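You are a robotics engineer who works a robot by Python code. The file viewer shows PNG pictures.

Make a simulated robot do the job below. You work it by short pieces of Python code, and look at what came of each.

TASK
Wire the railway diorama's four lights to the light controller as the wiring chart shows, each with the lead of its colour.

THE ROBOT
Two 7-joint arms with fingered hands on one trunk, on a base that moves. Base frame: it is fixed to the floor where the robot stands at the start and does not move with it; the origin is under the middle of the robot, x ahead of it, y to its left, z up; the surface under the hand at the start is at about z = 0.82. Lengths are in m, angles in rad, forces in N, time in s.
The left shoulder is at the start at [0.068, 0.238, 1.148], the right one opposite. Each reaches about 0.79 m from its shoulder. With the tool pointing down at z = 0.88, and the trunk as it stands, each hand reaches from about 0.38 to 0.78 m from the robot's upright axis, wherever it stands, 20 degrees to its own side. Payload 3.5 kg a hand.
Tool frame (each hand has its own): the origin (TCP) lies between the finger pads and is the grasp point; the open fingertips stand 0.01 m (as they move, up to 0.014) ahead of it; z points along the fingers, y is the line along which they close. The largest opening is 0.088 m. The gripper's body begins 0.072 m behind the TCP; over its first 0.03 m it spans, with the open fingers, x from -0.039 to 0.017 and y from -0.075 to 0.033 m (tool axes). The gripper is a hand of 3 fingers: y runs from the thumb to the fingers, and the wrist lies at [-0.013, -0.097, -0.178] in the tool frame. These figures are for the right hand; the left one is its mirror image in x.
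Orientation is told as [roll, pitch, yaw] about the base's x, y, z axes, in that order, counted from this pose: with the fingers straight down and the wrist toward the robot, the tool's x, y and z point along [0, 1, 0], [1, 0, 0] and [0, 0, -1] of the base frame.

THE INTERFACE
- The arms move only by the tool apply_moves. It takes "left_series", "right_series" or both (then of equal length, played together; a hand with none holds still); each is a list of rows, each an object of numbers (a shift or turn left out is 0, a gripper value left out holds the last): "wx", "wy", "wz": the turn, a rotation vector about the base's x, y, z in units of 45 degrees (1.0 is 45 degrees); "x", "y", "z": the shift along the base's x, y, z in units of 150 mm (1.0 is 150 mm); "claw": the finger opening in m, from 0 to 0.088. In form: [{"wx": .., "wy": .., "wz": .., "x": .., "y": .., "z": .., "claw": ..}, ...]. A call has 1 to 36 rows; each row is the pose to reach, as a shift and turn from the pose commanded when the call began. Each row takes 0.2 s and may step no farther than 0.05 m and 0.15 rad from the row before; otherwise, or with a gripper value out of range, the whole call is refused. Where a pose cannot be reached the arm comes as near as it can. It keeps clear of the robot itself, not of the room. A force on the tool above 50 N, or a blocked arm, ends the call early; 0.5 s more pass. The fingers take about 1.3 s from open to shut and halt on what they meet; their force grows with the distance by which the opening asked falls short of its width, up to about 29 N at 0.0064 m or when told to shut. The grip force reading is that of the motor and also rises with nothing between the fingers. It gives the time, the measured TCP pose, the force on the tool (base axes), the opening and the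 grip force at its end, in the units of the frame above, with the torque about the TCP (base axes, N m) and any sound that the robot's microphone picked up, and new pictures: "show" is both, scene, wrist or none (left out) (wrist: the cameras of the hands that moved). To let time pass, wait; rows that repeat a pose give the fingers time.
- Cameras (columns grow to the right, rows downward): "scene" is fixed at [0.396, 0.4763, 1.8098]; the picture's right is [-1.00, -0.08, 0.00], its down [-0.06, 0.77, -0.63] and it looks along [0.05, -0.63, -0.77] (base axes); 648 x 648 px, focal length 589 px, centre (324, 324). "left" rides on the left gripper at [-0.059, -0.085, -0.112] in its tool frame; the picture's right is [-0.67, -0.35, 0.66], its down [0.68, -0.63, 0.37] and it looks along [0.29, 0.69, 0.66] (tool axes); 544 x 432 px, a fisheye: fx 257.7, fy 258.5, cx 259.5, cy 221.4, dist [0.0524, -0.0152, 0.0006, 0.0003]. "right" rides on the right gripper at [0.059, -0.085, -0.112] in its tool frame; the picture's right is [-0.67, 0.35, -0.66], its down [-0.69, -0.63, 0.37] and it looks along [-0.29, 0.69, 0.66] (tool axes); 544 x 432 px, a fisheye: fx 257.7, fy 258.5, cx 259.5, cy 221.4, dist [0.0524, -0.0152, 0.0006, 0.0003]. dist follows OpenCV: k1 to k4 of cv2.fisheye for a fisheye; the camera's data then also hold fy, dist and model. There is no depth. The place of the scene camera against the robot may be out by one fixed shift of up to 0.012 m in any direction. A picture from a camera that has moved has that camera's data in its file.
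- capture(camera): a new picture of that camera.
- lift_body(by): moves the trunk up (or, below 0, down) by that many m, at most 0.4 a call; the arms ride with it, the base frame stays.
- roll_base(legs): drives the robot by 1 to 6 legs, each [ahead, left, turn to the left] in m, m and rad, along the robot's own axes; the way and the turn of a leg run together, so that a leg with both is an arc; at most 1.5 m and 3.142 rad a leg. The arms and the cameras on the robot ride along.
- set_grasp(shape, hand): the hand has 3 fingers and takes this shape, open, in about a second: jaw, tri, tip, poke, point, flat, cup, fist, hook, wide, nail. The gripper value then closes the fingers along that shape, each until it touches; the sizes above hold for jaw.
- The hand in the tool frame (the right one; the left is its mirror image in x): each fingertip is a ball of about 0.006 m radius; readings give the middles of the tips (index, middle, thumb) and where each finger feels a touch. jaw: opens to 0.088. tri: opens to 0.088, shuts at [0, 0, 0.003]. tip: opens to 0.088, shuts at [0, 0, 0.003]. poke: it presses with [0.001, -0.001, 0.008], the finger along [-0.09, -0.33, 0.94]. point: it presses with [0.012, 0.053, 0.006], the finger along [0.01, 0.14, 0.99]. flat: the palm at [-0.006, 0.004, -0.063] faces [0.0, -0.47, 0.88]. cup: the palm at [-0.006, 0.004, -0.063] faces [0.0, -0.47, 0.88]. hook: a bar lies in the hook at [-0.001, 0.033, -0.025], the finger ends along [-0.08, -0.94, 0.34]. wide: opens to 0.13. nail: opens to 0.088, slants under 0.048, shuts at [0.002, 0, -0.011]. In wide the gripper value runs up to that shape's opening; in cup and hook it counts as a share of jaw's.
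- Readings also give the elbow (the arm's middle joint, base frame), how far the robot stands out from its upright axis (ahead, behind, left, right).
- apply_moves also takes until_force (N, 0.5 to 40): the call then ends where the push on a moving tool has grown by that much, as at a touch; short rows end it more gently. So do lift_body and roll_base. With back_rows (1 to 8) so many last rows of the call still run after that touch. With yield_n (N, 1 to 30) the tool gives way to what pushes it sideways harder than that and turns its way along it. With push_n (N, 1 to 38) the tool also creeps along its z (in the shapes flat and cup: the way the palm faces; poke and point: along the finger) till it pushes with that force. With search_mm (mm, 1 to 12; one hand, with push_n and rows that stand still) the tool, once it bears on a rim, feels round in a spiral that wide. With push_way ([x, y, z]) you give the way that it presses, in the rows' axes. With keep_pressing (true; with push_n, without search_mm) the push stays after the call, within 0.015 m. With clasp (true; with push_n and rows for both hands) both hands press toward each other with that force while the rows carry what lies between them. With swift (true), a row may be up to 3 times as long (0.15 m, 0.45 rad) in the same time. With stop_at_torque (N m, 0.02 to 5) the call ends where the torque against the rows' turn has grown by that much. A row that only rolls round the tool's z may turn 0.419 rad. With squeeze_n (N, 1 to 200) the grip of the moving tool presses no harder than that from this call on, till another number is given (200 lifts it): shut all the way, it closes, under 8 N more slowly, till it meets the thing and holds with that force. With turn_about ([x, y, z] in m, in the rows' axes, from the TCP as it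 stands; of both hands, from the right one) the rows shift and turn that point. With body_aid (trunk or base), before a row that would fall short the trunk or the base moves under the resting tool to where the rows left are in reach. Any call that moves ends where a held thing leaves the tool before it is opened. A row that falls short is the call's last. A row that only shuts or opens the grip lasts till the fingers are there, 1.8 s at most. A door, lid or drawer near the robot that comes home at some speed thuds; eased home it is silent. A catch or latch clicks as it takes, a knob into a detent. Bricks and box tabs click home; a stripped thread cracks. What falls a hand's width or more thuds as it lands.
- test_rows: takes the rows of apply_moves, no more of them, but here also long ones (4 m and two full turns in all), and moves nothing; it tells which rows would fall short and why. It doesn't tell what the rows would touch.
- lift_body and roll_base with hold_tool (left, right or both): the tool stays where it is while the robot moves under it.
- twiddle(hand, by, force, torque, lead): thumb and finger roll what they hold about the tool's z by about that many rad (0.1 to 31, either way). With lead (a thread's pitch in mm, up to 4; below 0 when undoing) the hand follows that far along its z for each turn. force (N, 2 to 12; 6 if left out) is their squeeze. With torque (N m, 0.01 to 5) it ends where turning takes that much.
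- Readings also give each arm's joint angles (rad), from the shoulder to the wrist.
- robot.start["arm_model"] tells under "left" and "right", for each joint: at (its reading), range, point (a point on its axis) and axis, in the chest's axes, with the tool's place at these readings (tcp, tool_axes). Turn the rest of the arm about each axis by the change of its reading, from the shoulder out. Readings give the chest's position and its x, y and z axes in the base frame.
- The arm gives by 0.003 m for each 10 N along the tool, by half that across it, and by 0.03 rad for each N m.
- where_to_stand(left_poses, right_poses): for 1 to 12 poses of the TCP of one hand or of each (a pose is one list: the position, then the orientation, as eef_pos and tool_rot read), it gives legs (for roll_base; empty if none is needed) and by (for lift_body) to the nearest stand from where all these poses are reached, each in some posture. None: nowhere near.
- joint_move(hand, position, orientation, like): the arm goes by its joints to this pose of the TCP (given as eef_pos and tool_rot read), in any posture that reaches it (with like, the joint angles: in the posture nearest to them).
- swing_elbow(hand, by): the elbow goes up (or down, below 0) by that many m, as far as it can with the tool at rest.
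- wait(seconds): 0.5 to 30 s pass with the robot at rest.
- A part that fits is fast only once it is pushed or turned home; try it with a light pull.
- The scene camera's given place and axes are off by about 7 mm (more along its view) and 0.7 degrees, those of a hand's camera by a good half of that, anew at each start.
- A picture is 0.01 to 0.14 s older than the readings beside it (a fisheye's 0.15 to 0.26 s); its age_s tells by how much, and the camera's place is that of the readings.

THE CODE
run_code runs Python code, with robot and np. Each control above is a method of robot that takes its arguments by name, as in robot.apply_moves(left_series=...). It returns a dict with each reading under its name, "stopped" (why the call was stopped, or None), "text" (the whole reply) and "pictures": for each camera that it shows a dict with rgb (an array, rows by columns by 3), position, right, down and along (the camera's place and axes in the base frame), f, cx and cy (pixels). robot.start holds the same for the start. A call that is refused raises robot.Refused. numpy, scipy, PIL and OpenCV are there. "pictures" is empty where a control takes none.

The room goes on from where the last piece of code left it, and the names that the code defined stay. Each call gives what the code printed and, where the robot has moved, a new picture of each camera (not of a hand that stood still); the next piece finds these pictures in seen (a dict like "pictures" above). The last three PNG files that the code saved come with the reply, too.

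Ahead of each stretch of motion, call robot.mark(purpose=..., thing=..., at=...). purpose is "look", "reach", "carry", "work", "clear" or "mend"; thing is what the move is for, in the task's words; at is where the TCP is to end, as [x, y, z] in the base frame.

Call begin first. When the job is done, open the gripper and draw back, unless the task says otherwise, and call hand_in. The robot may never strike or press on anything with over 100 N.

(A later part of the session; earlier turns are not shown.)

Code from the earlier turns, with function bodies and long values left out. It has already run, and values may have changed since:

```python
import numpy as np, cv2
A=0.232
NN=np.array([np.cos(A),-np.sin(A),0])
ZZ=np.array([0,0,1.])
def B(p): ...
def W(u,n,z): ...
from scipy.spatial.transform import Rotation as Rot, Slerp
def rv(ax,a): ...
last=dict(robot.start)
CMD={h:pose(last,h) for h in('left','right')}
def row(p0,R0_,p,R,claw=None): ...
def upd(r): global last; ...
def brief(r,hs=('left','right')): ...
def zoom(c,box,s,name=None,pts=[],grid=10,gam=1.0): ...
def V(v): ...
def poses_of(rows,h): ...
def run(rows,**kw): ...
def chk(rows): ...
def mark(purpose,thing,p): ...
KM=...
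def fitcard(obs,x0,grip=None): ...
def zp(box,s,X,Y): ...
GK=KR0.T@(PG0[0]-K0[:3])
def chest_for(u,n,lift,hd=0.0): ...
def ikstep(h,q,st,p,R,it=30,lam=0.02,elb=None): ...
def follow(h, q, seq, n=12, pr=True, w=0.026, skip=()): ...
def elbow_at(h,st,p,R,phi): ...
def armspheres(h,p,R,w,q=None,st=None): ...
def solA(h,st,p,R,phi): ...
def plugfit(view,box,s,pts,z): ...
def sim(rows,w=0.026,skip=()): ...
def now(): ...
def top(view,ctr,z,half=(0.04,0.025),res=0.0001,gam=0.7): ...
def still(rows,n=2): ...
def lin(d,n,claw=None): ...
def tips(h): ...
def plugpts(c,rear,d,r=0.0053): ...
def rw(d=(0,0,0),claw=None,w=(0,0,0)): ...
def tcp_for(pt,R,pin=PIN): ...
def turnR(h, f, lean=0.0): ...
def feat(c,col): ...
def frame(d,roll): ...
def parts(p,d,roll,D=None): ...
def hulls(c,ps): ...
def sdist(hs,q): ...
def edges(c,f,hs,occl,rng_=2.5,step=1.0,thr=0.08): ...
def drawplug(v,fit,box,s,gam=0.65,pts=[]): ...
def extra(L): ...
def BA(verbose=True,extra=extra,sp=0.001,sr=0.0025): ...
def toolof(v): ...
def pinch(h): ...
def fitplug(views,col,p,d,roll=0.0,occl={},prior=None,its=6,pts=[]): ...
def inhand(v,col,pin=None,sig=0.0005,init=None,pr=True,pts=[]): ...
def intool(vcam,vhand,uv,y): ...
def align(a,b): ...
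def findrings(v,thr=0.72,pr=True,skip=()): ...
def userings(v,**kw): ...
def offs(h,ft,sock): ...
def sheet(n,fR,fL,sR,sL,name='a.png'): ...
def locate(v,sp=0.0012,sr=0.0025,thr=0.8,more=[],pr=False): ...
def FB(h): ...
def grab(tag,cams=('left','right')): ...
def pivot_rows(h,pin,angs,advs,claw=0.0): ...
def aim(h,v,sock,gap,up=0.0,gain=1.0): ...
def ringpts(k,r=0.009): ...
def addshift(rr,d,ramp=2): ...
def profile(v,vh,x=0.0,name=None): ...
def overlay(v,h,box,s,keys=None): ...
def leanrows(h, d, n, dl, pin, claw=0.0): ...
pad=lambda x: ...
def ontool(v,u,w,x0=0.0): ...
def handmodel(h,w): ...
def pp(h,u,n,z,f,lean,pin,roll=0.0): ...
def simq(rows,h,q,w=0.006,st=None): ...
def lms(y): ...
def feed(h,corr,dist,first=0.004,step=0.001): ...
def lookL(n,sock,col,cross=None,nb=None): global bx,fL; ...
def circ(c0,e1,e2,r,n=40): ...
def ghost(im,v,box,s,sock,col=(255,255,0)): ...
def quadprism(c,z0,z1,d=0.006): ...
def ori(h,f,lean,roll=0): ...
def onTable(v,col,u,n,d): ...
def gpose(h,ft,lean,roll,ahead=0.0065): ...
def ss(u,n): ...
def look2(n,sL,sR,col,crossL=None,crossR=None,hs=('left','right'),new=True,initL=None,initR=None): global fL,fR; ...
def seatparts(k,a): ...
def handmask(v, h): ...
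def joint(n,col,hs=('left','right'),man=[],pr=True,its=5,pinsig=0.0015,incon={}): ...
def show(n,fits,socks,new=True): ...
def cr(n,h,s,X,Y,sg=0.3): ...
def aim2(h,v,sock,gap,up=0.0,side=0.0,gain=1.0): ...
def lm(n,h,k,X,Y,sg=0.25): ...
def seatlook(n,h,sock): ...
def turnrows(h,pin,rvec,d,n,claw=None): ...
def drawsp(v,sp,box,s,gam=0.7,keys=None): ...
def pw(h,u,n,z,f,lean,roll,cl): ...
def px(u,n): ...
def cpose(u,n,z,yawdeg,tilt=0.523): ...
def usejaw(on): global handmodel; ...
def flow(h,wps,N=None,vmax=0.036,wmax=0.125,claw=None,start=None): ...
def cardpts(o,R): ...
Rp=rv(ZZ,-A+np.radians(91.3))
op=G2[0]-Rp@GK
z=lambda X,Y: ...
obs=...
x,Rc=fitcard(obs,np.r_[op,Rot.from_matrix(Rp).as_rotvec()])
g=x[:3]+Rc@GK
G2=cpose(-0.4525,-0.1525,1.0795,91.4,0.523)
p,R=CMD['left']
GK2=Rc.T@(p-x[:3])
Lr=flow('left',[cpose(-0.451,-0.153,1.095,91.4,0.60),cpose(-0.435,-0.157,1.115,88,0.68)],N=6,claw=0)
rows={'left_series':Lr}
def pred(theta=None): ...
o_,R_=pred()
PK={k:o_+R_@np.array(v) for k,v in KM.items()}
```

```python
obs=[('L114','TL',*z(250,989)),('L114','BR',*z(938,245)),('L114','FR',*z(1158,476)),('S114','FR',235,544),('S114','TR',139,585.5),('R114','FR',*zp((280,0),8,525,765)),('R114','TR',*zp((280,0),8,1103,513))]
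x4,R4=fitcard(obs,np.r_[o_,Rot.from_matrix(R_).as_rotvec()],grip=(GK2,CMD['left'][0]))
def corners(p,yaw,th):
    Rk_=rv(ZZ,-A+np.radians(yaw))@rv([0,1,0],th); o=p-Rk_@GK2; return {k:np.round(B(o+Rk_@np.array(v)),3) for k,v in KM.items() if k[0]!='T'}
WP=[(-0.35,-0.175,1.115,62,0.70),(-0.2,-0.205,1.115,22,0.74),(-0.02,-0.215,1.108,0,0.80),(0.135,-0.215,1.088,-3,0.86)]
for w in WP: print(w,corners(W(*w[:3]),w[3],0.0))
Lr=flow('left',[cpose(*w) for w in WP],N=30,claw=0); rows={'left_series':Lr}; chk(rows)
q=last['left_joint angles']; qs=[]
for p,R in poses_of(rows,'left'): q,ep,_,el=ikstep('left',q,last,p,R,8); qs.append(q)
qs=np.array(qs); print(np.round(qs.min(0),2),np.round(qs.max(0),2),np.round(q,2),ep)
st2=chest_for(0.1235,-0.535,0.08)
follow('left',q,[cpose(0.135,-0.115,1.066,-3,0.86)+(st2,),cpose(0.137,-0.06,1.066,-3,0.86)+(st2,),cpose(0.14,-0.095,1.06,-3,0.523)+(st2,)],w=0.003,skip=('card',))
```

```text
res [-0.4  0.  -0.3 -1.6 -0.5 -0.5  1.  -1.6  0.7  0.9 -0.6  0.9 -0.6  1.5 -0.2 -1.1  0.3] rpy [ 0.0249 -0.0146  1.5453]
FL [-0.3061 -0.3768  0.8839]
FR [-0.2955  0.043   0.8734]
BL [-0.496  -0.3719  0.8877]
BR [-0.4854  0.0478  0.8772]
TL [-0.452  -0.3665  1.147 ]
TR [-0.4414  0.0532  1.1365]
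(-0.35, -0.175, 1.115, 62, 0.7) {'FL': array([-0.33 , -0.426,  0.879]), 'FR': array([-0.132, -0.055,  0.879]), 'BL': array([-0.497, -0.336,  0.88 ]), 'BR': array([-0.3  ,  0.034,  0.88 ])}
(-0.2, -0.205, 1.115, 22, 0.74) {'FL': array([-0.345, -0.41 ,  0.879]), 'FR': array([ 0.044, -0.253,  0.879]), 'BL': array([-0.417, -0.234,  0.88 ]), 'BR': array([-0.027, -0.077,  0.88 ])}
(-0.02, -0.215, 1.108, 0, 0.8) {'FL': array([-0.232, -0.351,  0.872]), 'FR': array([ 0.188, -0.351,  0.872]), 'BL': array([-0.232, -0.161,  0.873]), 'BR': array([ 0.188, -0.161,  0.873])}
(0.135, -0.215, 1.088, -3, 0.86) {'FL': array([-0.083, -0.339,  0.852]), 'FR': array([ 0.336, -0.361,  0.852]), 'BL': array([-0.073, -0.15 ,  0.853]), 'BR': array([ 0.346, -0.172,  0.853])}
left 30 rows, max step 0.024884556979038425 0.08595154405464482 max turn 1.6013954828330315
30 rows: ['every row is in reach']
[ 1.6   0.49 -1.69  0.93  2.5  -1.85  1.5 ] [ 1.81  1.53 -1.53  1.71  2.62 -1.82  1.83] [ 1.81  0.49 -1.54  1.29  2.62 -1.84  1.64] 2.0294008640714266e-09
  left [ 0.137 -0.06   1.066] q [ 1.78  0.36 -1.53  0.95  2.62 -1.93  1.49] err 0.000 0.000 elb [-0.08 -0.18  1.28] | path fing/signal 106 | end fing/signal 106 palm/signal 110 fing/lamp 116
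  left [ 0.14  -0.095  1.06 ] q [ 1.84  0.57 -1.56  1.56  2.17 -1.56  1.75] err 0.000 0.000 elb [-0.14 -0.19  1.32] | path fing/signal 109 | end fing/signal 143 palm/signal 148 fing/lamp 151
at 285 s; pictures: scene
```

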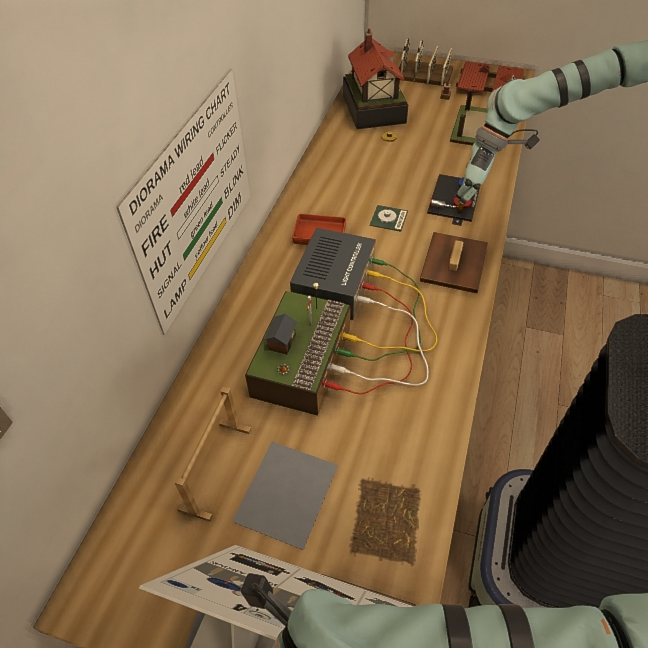

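```python
def cp2(u,n,zz,yaw,tilt,roll=-0.025):
    p,R=cpose(u,n,zz,yaw,tilt); ax=rv(ZZ,-A+np.radians(yaw))@np.array([1.,0,0]); return p,rv(ax,roll)@R
WP=[(-0.35,-0.175,1.115,62,0.70,-0.01),(-0.2,-0.205,1.115,22,0.74,-0.02),(-0.02,-0.22,1.106,0,0.81,-0.025),(0.135,-0.222,1.082,-3,0.87,-0.025)]
Lr=flow('left',[cp2(*w) for w in WP],N=32,claw=0); rows=still({'left_series':Lr},2); assert chk(rows)
r=run(rows); tips('left'); print(FB('left'),r.get('left_mean force')); grab('115',('left','right','scene'))
o_,R_=pred(0.12); PK={k:o_+R_@np.array(v) for k,v in KM.items()}
zoom(V('L115'),(0,0,544,432),2.5,'a.png',pts=list(PK.values()),grid=0);
zoom(V('R115'),(100,0,380,220),5,'b.png',pts=list(PK.values()),grid=0,gam=0.7);
zoom(V('S115'),(320,200,600,530),4,'c.png',pts=list(PK.values()),grid=20,gam=0.8);
```

```text
left 32 rows, max step 0.023267441610759994 0.08033794188916372 max turn 1.6047432118586438
34 rows: ['every row is in reach']
t 293.0 stopped: None | base [ 0.1235 -0.6348] -0.003 chest [-0.1963, -0.0786, 1.2312]
  left B [ 0.1363 -0.2237  1.0856] rot [-0.045, 0.866, -0.32] F [-0.5, -0.3, -2.7] T [-0.05, -0.2, 0.0] w 0.0001 g 29.1 elb [-0.1287 -0.2893  1.3171] q [1.82, 0.539, -1.552, 1.379, 2.618, -1.768, 1.623]
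  >> left joints allow a turn about the tool's z of: [1.571, -0.524]
   left tips [[-0.0054, 0.0017, 0.0027], [0.0083, 0.0031, 0.0035], [-0.0013, -0.0076, 0.0018]] touch [[-0.0055, -0.0013, 0.0042], [0.0074, -0.0005, 0.0039], [-0.0006, -0.0042, 0.0004]]
[ 0.4 -0.4 -2.7] [-0.2, -0.09, -2.56]
at 293 s; pictures: scene, left, a.png, b.png, c.png
```

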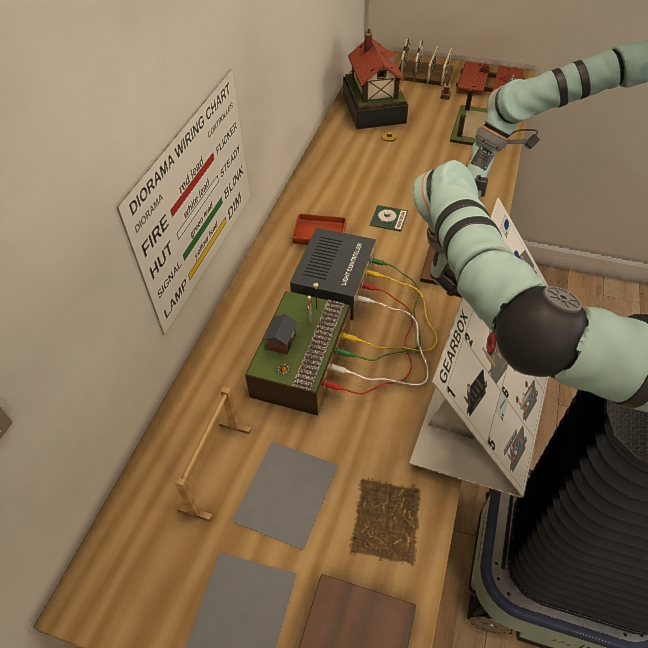

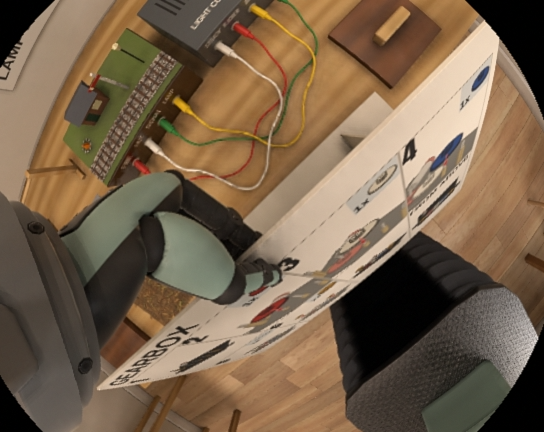

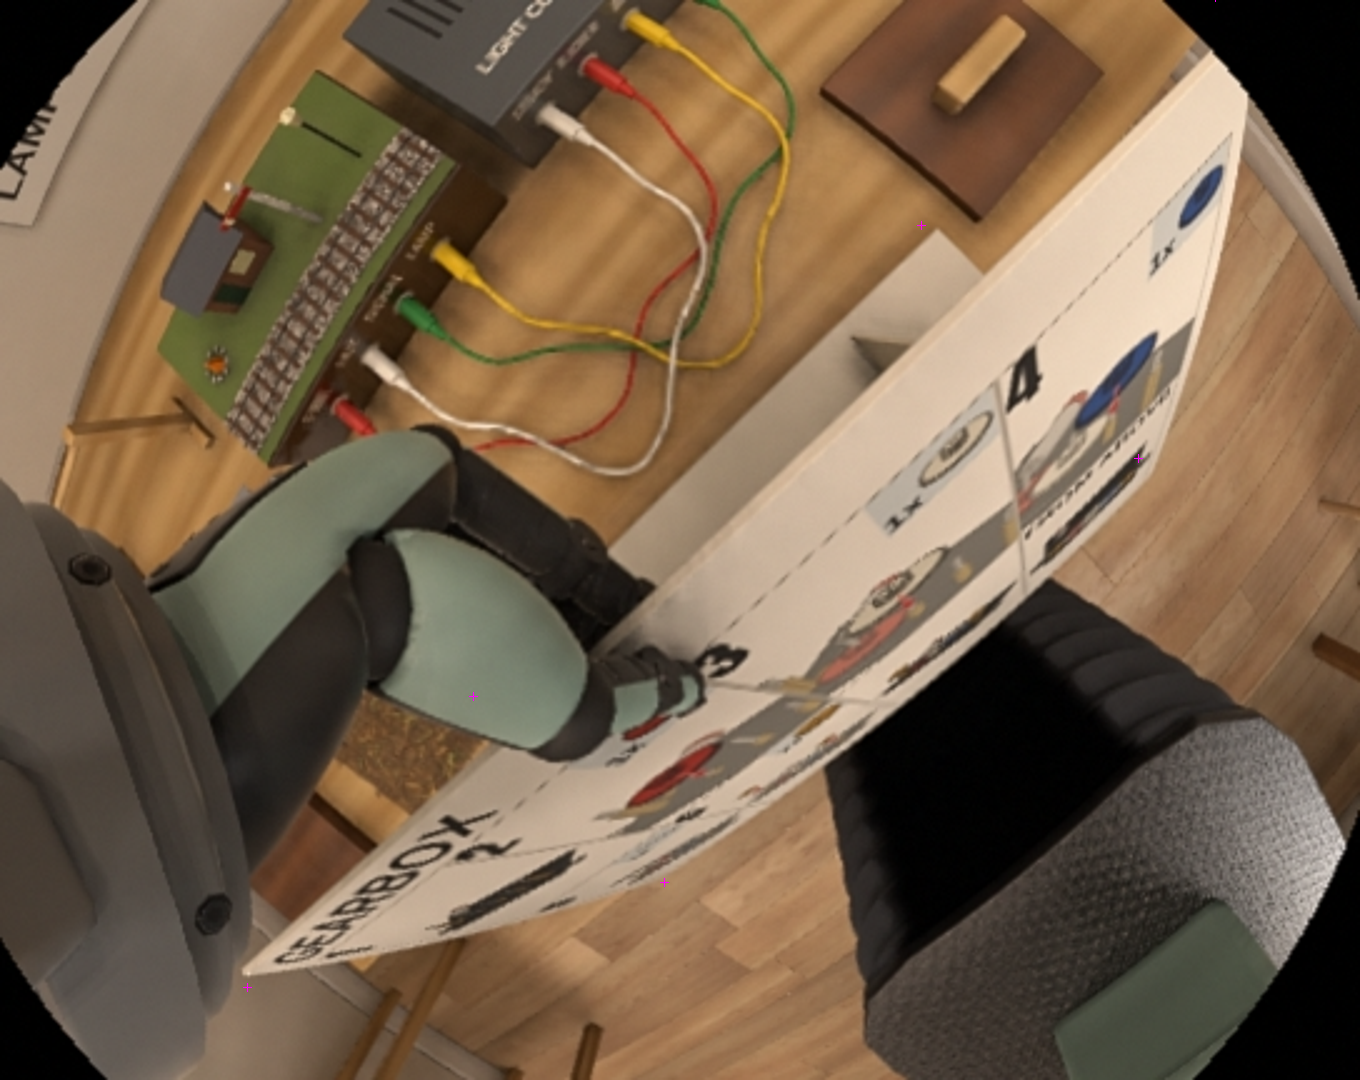

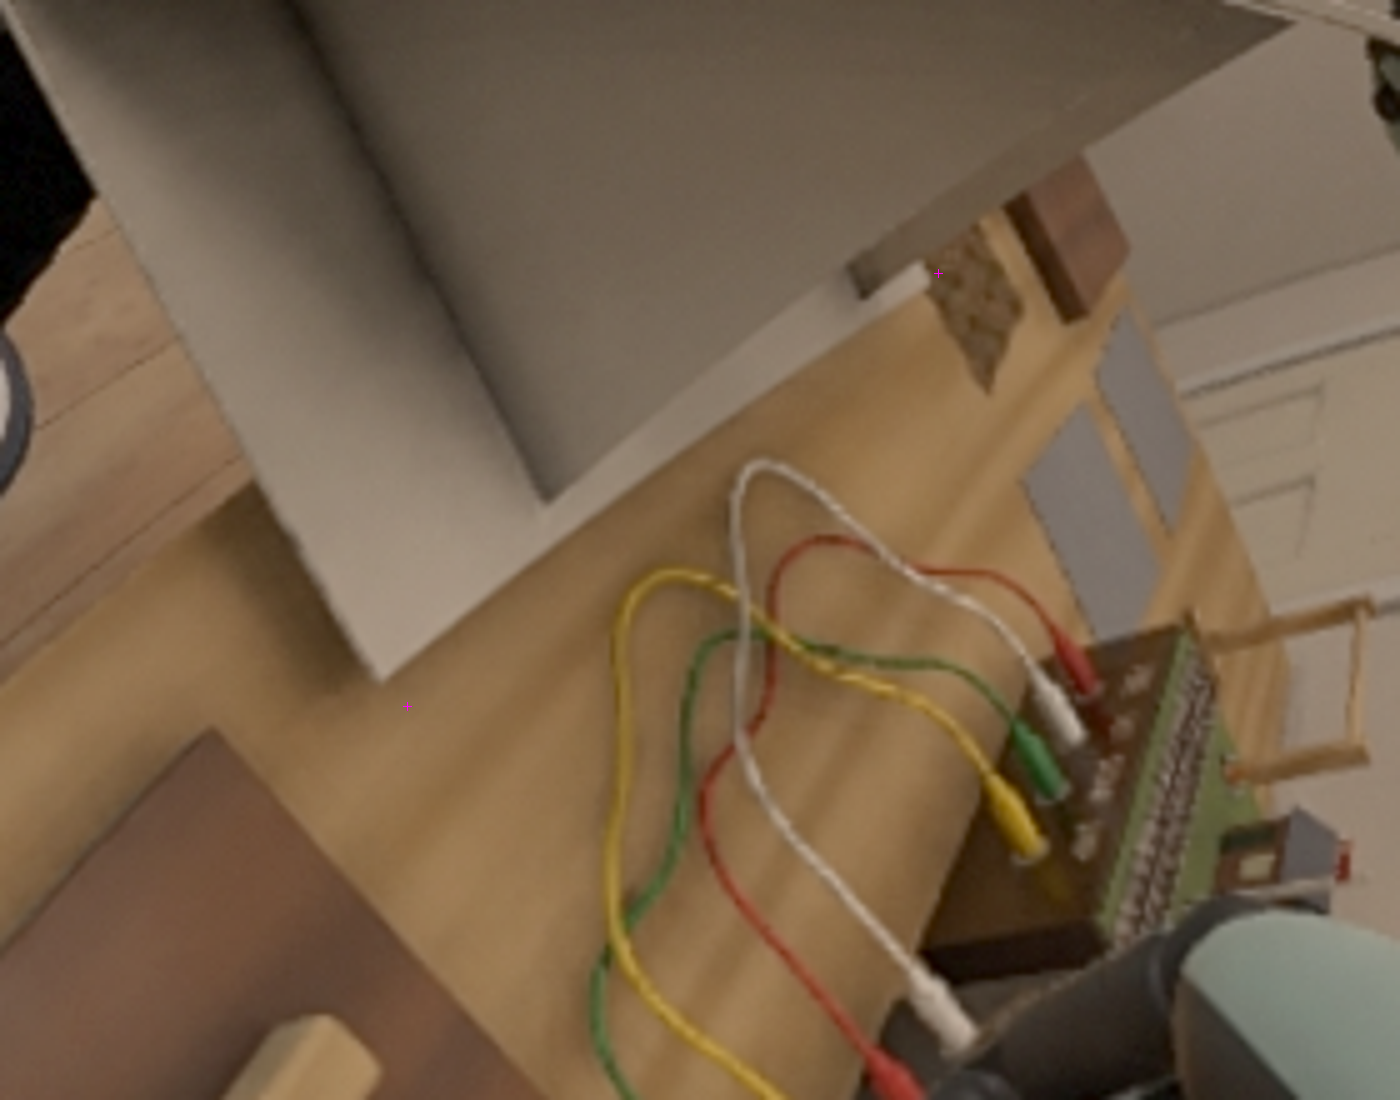

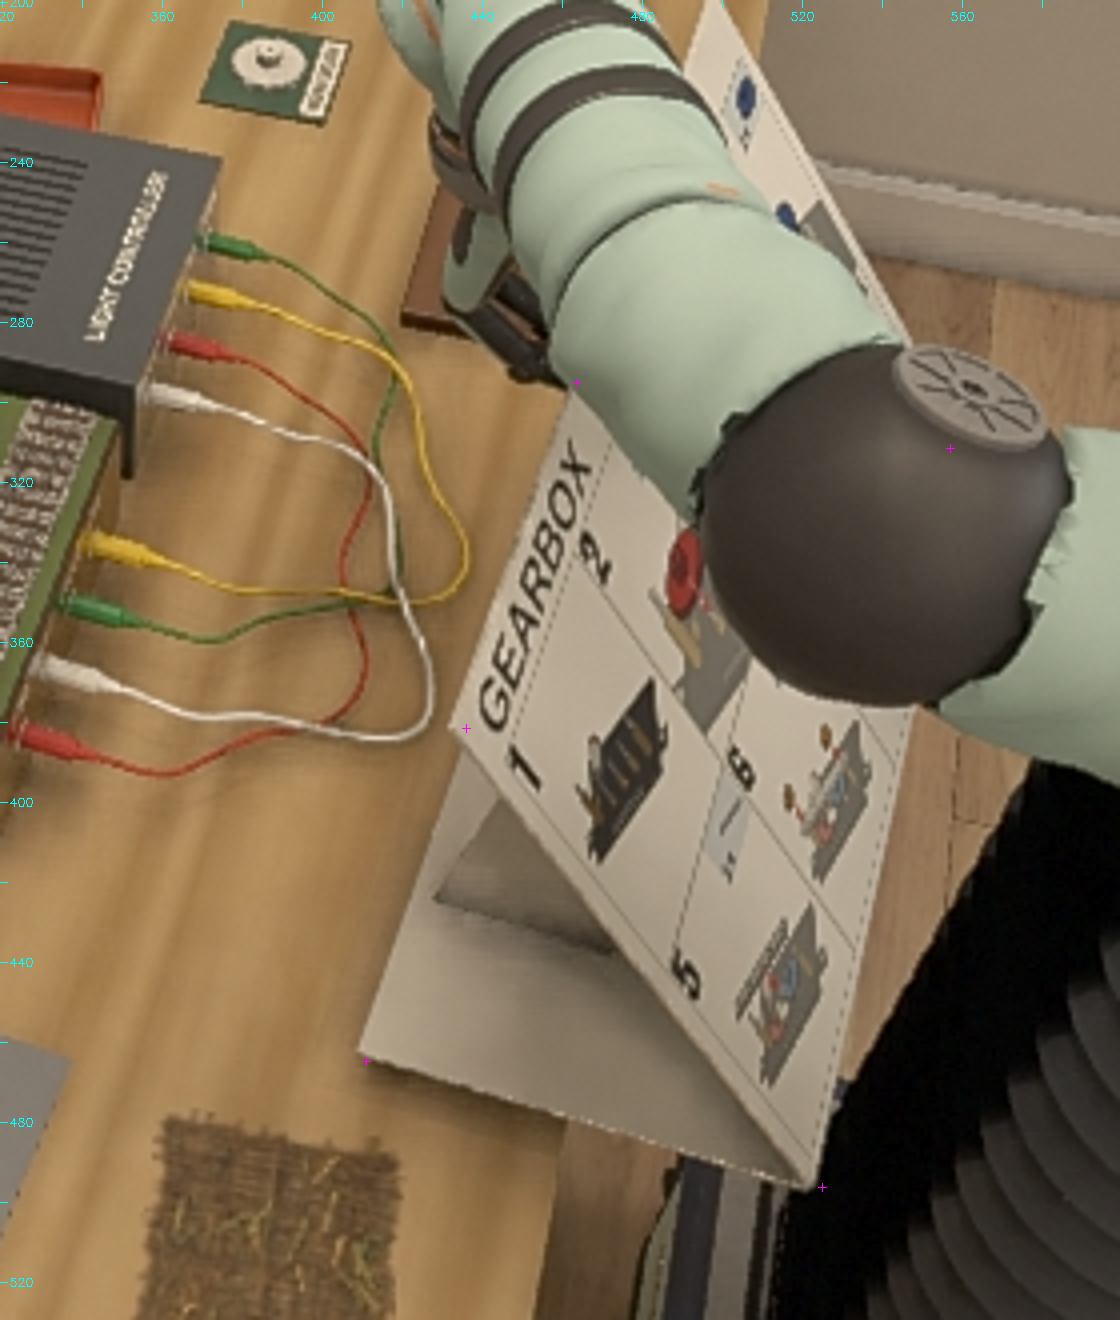

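```python
zs=lambda X,Y:zp((320,200),4,X,Y); zr=lambda X,Y:zp((100,0),5,X,Y)
obs=[('L115','TL',*z(243,973)),('L115','BR',*z(938,229)),('L115','FR',*z(1153,468)),('S115','BL',*zs(358,1051)),('S115','FL',*zs(815,1188)),('S115','TL',*zs(452,724)),('R115','BR',*zr(380,680)),('R115','BL',*zr(931,284))]
x5,R5=fitcard(obs,np.r_[o_,Rot.from_matrix(R_).as_rotvec()],grip=(GK2,CMD['left'][0]))
print('in-hand grip pt',R5.T@(CMD['left'][0]-x5[:3]))
```

```text
res [-0.3 -0.1  0.6 -0.3 -1.1  0.8  1.3 -0.  -0.3 -0.5 -0.2  0.5  0.2  0.6  0.1 -0.2 -0.6 -0.3  0.2] rpy [-0.0166  0.1286 -0.0833]
FL [-0.0836 -0.3722  0.866 ]
FR [ 0.335  -0.4063  0.8729]
BL [-0.0679 -0.1843  0.8426]
BR [ 0.3506 -0.2184  0.8495]
TL [-0.0728 -0.1903  1.1056]
TR [ 0.3458 -0.2243  1.1125]
in-hand grip pt [ 0.1368 -0.0007  0.2377]
at 293 s; pictures: none, as the robot has not moved
```

```python
p,R=CMD['left']; ax=R5[:,0].copy(); ax[2]=0; ax/=np.linalg.norm(ax)
Q=rv(ZZ,0.015)@rv(ax,0.015); rr=[]
for f,dz in((0.4,0.005),(0.8,0.011),(1,0.016),(1,0.019),(1,0.0205),(1,0.0215),(1,0.0225),(1,0.0235),(1,0.0245),(1,0.0255)):
    rr.append(row(p,R,p-dz*ZZ+f*0.002*NN,Rot.from_rotvec(f*Rot.from_matrix(Q).as_rotvec()).as_matrix()@R,0.0))
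mark('carry','GEARBOX card',W(0.144,-0.095,1.06))
r=run({'left_series':rr},until_force=1.5); tips('left'); print(FB('left')); grab('116',('left','right','scene'))
o_=CMD['left'][0]-Q@R5@GK2; PK={k:o_+Q@R5@np.array(v) for k,v in KM.items()}; print({k:B(v) for k,v in PK.items()})
zoom(V('R116'),(100,0,380,220),5,'b.png',pts=list(PK.values()),grid=0,gam=0.7);
zoom(V('S116'),(320,200,600,530),4,'c.png',pts=list(PK.values()),grid=20,gam=0.8);
```

```text
t 295.1 stopped: stopped in row 7 (left hand): the force on the tool changed by as much as was asked; the commanded pose now lies on the row's line, as far along as the tool got | base [ 0.1235 -0.6348] -0.003 chest [-0.1961, -0.0788, 1.2312]
  left B [ 0.136  -0.2211  1.0631] rot [-0.022, 0.872, -0.294] F [0.6, 0.8, -3.1] T [-0.03, -0.19, -0.04] w 0.0001 g 28.8 elb [-0.1247 -0.2899  1.307 ] q [1.787, 0.51, -1.569, 1.354, 2.581, -1.747, 1.618]
  >> left joints allow a turn about the tool's z of: [1.745, -0.524]
  >> stopped in row 7 (left hand): the force on the tool changed by as much as was asked; the commanded pose now lies on the row's line, as far along as the tool got
   left tips [[-0.0054, 0.0017, 0.0027], [0.0083, 0.0031, 0.0035], [-0.0012, -0.0078, 0.0019]] touch [[-0.0047, -0.0005, 0.0028], [0.0073, 0.0001, 0.0042], [-0.0009, -0.0034, 0.0012]]
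[-0.9  0.4 -3.1]
{'FL': array([-0.0858, -0.3716,  0.8461]), 'FR': array([ 0.3333, -0.3994,  0.8468]), 'BL': array([-0.0733, -0.1834,  0.8228]), 'BR': array([ 0.3458, -0.2112,  0.8234]), 'TL': array([-0.0741, -0.1897,  1.0858]), 'TR': array([ 0.345 , -0.2175,  1.0864])}
at 295 s; pictures: scene, left, b.png, c.png
```

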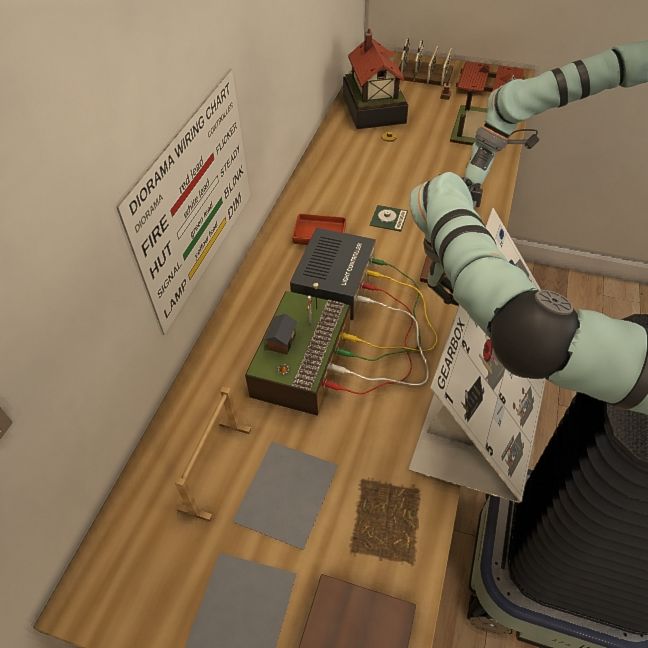

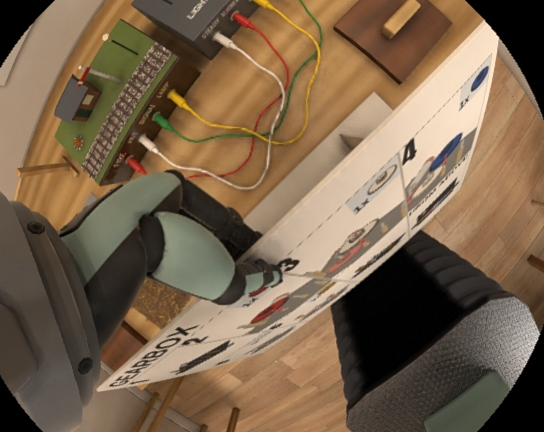

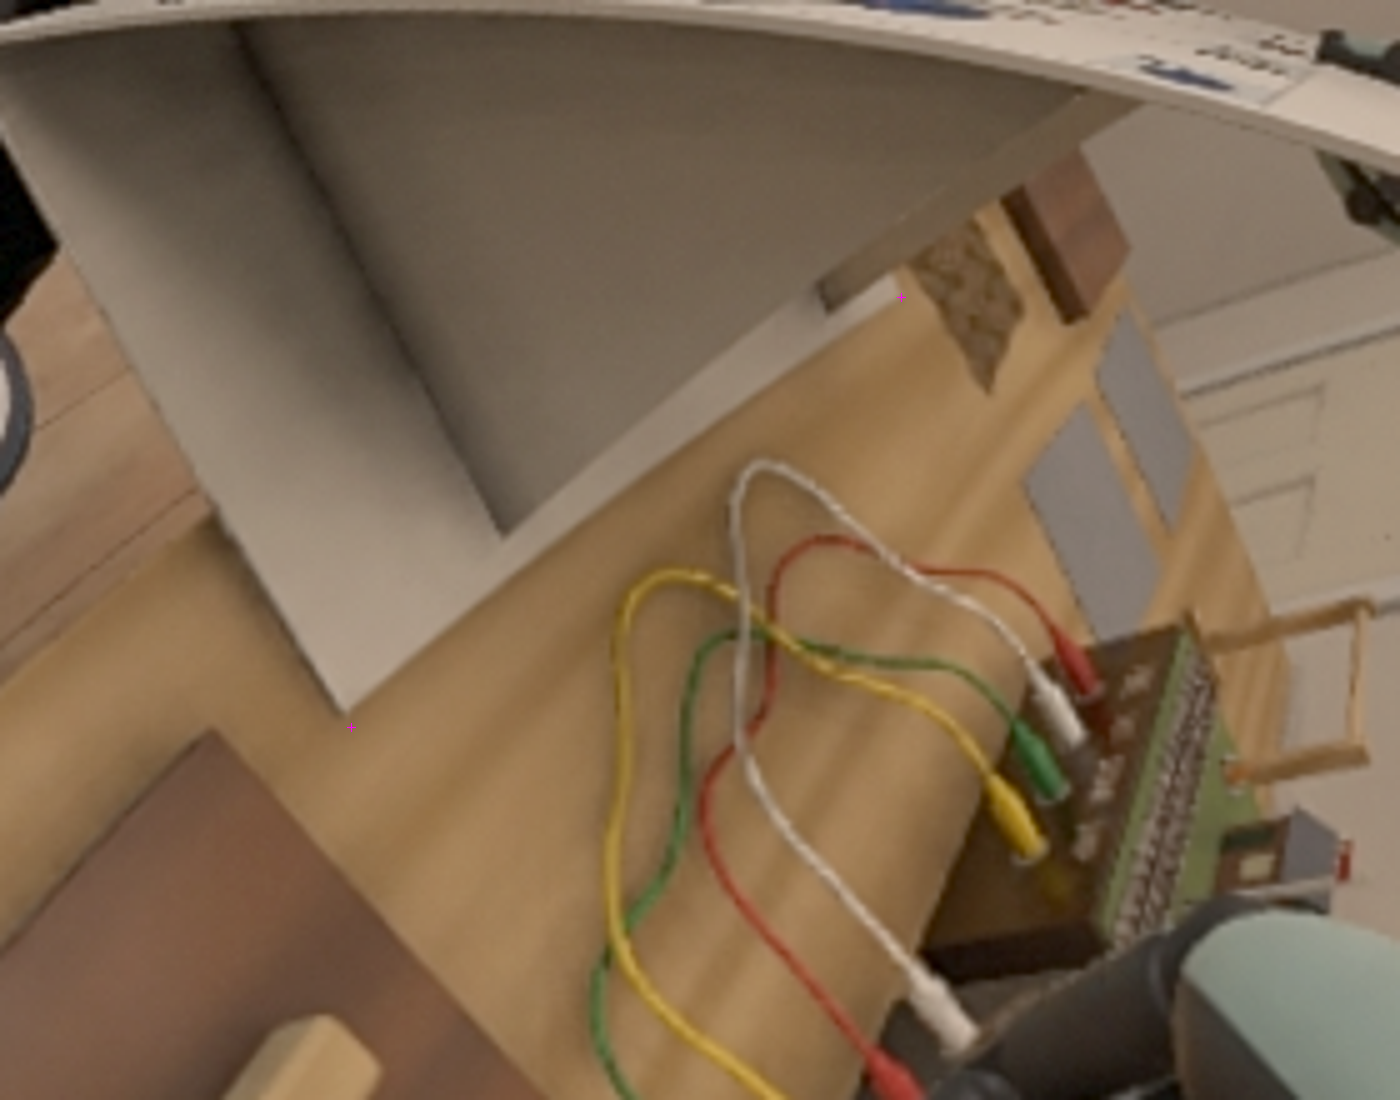

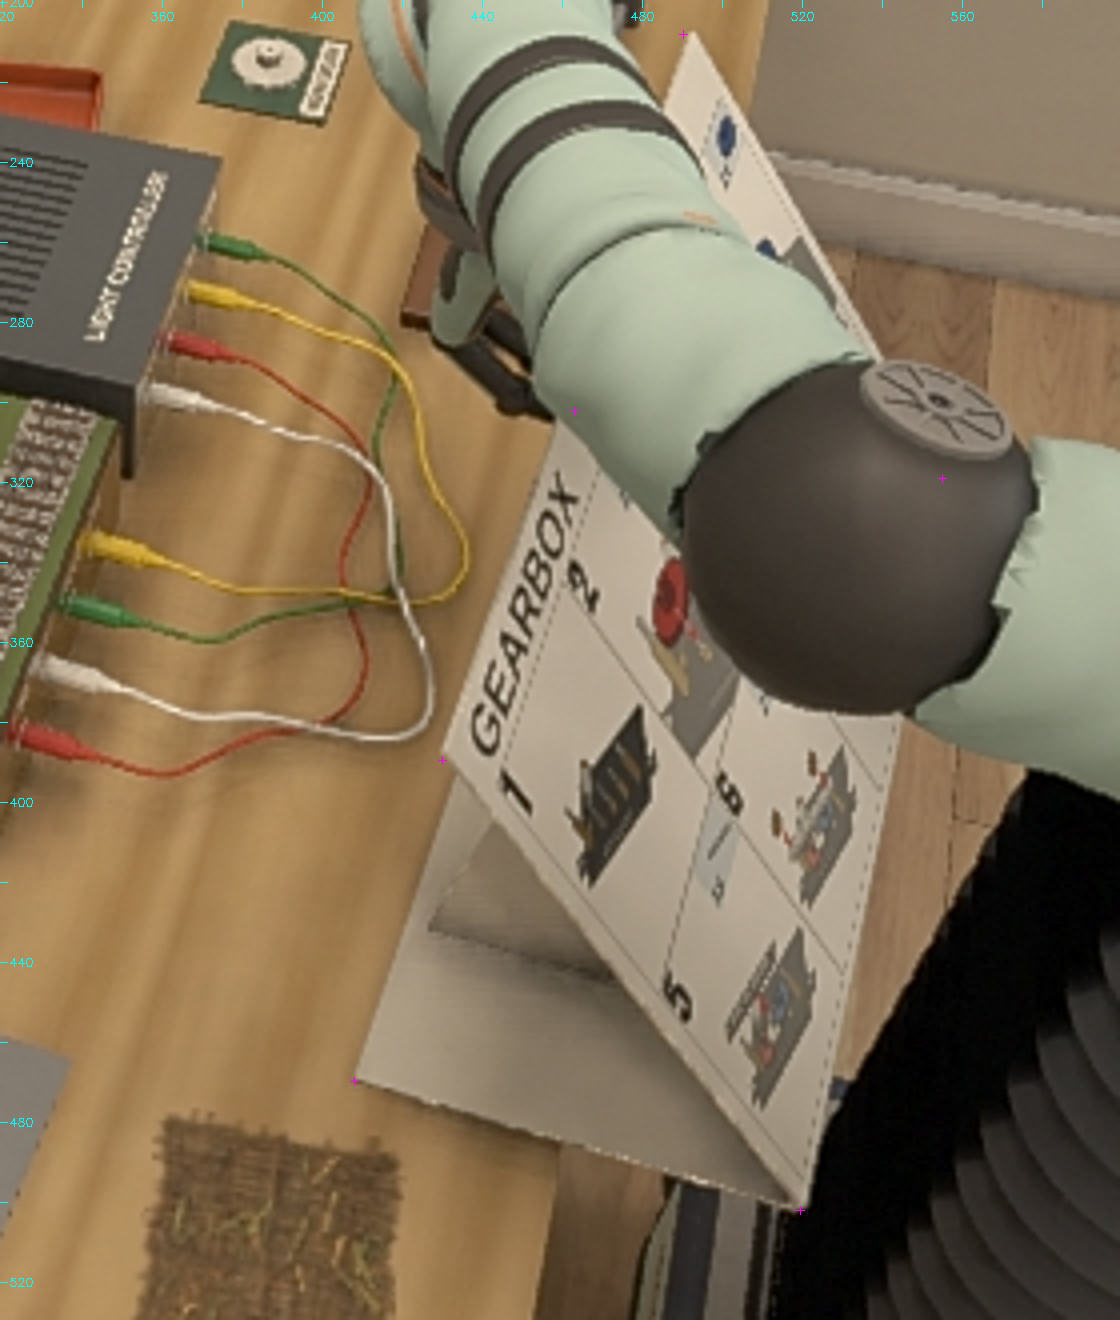

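```python
r=upd(robot.roll_base(legs=[[0.10,0.0,0.0]],until_force=7)); brief(r); tips('left'); print(FB('left')); grab('117',('left','right','scene'))
zoom(V('R117'),(60,0,380,260),4.5,'b.png',grid=0,gam=0.7);
zoom(V('L117'),(60,0,460,300),3.5,'a.png',grid=0,gam=0.8);
zoom(V('S117'),(280,170,560,500),4,'c.png',grid=20,gam=0.8);
```

```text
t 297.8 stopped: None | base [ 0.1233 -0.5386] -0.002 chest [-0.1007, -0.1017, 1.2313]
  left B [ 0.1365 -0.1228  1.0633] rot [-0.013, 0.869, -0.287] F [-1.0, 0.7, -1.4] T [0.0, -0.04, 0.0] w 0.0001 g 28.6 elb [-0.1222 -0.1866  1.3072] q [1.791, 0.51, -1.573, 1.361, 2.58, -1.745, 1.623]
  right B [ 0.4919 -0.062   0.9914] rot [-0.303, 0.097, 1.177] F [-0.3, 0.4, 0.0] T [-0.02, -0.01, 0.01] w 0.0141 g 0.1 elb [ 0.6405 -0.3807  1.2637] q [1.042, 1.553, -1.23, 1.717, 2.353, -0.906, -1.15]
   left tips [[-0.0047, 0.0009, 0.0027], [0.0084, 0.0013, 0.0033], [-0.0012, -0.0068, 0.0023]] touch [[-0.0046, -0.0013, 0.0035], [0.009, -0.0011, 0.0032], [-0.0011, -0.0048, 0.0014]]
[-0.5 -1.1 -1.4]
at 298 s; pictures: scene, right, left, b.png, a.png, c.png
```

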